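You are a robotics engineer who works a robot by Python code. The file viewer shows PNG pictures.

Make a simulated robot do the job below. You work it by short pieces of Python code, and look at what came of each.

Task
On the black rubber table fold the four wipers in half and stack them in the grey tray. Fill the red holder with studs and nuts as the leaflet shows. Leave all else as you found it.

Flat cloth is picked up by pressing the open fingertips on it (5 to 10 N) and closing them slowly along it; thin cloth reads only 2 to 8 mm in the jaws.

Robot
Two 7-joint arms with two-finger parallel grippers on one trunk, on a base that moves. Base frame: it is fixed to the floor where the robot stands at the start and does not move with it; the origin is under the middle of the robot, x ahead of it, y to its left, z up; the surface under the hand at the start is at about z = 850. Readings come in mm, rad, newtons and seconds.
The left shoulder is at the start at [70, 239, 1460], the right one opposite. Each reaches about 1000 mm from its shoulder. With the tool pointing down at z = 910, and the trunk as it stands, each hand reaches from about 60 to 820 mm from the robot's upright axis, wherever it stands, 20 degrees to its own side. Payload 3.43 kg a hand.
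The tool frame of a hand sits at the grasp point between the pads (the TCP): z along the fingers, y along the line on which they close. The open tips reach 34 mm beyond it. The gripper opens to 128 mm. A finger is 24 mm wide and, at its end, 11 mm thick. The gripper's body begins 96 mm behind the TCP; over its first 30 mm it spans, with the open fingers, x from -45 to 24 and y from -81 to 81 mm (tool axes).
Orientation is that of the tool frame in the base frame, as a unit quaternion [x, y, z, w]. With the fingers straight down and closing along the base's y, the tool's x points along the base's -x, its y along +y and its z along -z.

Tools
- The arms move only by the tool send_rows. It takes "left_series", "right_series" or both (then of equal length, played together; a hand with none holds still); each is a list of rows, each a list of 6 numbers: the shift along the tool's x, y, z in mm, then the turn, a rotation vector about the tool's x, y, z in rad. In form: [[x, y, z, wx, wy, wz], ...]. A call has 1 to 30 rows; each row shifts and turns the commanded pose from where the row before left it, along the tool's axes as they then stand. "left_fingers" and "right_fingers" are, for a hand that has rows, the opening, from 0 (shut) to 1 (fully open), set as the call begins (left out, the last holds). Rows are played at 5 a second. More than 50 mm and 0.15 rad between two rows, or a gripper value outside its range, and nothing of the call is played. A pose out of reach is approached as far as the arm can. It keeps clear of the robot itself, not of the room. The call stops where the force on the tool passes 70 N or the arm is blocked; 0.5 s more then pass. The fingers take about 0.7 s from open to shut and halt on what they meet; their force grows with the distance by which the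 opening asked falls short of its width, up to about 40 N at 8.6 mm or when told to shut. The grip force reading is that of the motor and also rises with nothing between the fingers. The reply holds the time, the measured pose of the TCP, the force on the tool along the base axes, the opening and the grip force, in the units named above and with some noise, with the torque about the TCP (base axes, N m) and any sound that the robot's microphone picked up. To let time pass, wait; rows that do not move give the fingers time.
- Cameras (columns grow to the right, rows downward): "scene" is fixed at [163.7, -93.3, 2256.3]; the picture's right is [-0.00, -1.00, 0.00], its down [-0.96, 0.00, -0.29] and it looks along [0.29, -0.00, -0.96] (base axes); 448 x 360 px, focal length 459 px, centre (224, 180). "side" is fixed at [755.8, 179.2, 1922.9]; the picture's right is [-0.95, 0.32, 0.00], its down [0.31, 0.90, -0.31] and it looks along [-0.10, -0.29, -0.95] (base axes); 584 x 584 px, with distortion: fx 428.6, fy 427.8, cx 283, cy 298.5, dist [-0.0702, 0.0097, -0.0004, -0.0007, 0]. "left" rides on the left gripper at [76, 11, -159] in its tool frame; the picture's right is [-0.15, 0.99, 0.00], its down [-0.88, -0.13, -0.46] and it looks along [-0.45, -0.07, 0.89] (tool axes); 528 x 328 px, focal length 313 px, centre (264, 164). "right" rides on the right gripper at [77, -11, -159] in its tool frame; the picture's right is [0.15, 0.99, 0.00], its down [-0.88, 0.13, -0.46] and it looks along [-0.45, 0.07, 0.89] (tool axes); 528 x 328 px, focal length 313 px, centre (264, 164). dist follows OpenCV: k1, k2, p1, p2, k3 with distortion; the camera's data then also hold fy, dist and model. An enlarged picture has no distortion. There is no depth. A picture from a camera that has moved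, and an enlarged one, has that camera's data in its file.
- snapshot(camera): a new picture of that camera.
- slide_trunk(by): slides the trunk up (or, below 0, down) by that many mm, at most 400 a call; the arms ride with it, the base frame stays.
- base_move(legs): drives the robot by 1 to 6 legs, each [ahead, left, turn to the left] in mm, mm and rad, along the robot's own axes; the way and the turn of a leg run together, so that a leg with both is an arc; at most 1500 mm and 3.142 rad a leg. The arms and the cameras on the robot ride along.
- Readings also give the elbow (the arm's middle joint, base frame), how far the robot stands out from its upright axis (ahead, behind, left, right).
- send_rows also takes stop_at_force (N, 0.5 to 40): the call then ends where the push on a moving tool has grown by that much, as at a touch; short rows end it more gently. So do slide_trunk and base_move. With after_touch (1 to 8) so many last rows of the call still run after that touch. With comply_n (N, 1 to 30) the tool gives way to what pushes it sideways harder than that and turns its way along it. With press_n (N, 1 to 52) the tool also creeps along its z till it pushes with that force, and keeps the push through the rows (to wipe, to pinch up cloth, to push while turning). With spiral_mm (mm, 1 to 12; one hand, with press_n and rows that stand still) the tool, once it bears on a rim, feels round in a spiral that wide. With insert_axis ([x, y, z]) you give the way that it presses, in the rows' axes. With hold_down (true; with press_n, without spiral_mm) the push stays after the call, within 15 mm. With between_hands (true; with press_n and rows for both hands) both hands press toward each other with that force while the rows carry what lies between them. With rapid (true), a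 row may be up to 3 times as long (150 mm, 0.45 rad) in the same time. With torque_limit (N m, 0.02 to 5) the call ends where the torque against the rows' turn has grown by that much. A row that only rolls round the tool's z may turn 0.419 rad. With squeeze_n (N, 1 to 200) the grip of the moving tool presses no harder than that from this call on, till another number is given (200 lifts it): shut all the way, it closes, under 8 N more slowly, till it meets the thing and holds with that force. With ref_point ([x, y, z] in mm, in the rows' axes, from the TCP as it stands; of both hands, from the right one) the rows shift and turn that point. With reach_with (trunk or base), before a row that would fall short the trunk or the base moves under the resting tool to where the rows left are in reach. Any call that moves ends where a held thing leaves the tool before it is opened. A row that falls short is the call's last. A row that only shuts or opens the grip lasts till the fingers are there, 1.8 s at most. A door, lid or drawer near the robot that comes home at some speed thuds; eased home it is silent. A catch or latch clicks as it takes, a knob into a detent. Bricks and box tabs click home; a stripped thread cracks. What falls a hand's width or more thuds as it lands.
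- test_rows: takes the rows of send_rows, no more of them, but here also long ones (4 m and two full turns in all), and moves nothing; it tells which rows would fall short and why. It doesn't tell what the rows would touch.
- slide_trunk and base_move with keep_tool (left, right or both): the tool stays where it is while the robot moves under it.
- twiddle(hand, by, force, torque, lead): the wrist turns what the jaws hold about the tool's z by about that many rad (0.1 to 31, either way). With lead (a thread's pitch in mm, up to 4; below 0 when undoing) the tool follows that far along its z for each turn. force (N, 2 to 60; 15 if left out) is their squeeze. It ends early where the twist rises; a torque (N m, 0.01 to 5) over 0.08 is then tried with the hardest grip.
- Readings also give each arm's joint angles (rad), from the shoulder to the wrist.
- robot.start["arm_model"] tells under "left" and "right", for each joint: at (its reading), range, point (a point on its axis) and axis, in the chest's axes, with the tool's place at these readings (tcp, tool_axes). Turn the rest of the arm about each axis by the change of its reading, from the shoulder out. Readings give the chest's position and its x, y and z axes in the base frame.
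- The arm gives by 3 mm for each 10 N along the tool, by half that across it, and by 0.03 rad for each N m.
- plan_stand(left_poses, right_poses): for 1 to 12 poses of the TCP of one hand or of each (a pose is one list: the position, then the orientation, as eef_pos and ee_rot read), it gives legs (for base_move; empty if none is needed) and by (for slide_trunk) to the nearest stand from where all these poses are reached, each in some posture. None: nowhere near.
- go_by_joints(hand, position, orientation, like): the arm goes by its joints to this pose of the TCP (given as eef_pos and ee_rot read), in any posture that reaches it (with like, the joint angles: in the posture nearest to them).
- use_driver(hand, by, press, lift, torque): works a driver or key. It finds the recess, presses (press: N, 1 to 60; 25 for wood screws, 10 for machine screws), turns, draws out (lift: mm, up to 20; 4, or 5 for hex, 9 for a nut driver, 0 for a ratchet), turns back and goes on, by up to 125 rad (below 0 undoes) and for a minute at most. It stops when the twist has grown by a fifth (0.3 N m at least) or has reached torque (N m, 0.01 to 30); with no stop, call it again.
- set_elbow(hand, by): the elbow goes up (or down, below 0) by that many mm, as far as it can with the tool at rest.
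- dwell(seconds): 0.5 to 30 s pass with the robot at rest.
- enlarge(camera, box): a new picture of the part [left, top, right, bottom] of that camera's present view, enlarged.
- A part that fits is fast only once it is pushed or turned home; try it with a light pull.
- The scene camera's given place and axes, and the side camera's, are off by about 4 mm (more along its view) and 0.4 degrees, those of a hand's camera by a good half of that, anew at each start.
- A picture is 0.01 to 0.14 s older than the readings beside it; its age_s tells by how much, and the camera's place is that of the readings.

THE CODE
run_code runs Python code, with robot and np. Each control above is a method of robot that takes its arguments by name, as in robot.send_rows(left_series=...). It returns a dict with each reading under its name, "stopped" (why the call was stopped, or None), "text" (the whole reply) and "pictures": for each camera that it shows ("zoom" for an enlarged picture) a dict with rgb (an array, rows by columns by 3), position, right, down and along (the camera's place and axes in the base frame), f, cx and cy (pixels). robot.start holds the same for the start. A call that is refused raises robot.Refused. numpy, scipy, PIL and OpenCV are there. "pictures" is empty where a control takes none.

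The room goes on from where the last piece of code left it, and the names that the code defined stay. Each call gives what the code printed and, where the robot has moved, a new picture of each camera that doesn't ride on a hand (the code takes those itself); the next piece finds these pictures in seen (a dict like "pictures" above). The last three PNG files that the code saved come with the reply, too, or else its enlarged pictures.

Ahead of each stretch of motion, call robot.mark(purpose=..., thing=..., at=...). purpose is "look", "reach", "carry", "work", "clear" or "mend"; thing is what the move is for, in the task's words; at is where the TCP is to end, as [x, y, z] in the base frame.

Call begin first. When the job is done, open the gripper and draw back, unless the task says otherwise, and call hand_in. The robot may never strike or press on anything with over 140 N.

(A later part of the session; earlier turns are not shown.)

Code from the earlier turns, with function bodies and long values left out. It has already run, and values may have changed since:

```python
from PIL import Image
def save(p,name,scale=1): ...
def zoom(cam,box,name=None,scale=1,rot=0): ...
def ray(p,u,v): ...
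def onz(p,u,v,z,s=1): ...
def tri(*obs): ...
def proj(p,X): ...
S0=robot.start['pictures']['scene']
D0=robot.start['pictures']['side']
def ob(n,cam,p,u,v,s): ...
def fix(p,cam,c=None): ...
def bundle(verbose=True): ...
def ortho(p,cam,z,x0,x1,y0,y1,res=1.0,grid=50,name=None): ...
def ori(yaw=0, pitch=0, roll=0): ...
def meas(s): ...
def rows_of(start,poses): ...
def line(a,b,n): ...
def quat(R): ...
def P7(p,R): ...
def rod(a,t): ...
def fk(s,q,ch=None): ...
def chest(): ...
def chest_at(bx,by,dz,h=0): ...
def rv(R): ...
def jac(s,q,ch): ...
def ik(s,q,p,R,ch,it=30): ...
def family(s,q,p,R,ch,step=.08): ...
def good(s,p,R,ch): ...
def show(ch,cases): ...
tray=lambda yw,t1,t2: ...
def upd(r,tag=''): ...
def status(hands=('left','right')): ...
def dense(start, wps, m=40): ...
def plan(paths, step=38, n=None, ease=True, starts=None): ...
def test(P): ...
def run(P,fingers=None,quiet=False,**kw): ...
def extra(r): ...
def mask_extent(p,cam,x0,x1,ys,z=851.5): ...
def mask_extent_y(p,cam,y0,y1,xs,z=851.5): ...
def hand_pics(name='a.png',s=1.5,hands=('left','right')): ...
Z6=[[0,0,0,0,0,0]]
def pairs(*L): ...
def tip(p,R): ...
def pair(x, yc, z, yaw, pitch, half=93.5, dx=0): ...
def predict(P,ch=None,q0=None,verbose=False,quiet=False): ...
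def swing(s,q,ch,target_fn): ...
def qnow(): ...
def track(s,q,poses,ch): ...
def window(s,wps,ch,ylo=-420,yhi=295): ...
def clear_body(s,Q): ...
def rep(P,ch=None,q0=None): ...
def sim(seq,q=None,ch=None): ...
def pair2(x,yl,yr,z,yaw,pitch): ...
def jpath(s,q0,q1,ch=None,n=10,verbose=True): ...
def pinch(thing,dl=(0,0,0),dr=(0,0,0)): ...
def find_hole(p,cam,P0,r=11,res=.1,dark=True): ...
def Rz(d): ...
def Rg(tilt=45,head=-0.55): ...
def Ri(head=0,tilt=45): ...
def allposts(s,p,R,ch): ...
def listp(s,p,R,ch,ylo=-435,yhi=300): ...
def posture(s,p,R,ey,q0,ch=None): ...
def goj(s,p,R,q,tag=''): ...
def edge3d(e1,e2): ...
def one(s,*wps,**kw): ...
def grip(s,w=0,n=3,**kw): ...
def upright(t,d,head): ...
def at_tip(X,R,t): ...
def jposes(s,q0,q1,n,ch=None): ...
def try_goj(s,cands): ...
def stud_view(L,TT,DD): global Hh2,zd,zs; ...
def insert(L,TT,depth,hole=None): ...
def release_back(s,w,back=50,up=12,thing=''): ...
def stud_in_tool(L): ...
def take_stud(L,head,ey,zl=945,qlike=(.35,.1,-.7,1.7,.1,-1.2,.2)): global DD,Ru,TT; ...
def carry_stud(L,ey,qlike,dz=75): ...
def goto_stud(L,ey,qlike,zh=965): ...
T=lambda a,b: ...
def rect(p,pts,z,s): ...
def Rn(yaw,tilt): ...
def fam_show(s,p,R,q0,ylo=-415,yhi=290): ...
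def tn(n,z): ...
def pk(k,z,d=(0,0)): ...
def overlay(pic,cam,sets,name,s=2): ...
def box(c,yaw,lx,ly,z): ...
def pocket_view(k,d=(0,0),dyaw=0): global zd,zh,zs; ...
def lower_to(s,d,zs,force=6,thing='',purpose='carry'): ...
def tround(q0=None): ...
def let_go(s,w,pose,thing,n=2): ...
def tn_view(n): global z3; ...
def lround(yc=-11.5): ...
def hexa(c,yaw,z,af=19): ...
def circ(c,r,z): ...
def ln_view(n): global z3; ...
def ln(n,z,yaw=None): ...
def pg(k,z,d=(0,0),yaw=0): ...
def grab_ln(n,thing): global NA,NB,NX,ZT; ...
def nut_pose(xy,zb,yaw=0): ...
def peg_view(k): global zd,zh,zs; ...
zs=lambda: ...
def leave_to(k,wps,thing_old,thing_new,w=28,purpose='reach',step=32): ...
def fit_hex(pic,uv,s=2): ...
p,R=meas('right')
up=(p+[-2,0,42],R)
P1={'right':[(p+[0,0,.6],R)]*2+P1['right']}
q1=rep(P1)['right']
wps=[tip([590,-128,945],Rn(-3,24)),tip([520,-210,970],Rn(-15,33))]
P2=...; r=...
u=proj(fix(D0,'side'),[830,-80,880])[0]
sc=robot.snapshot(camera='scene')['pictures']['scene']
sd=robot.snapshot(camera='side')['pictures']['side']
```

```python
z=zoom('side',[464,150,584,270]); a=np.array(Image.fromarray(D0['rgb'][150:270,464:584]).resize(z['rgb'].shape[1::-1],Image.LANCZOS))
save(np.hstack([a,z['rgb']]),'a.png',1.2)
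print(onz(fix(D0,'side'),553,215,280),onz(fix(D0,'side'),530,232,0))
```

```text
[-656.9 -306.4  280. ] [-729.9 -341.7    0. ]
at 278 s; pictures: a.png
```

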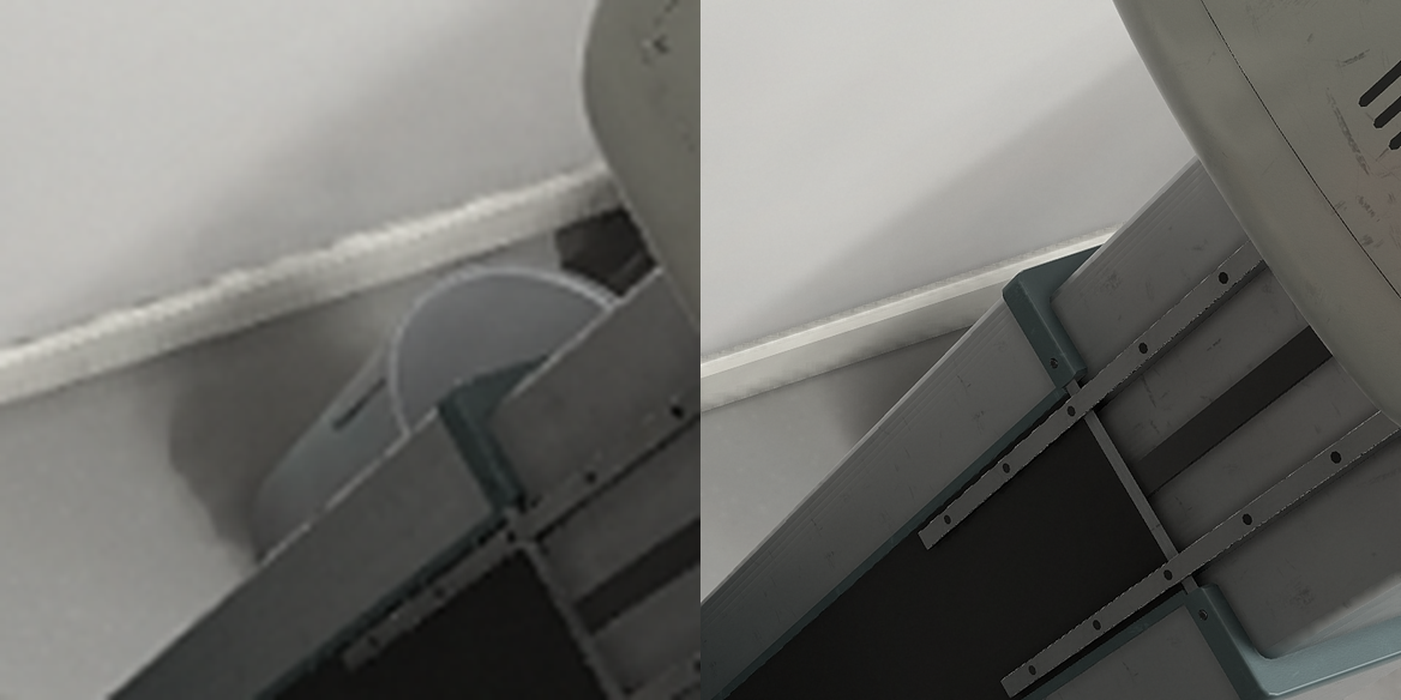

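Request:
hand_in()

```text
Handed in.
```

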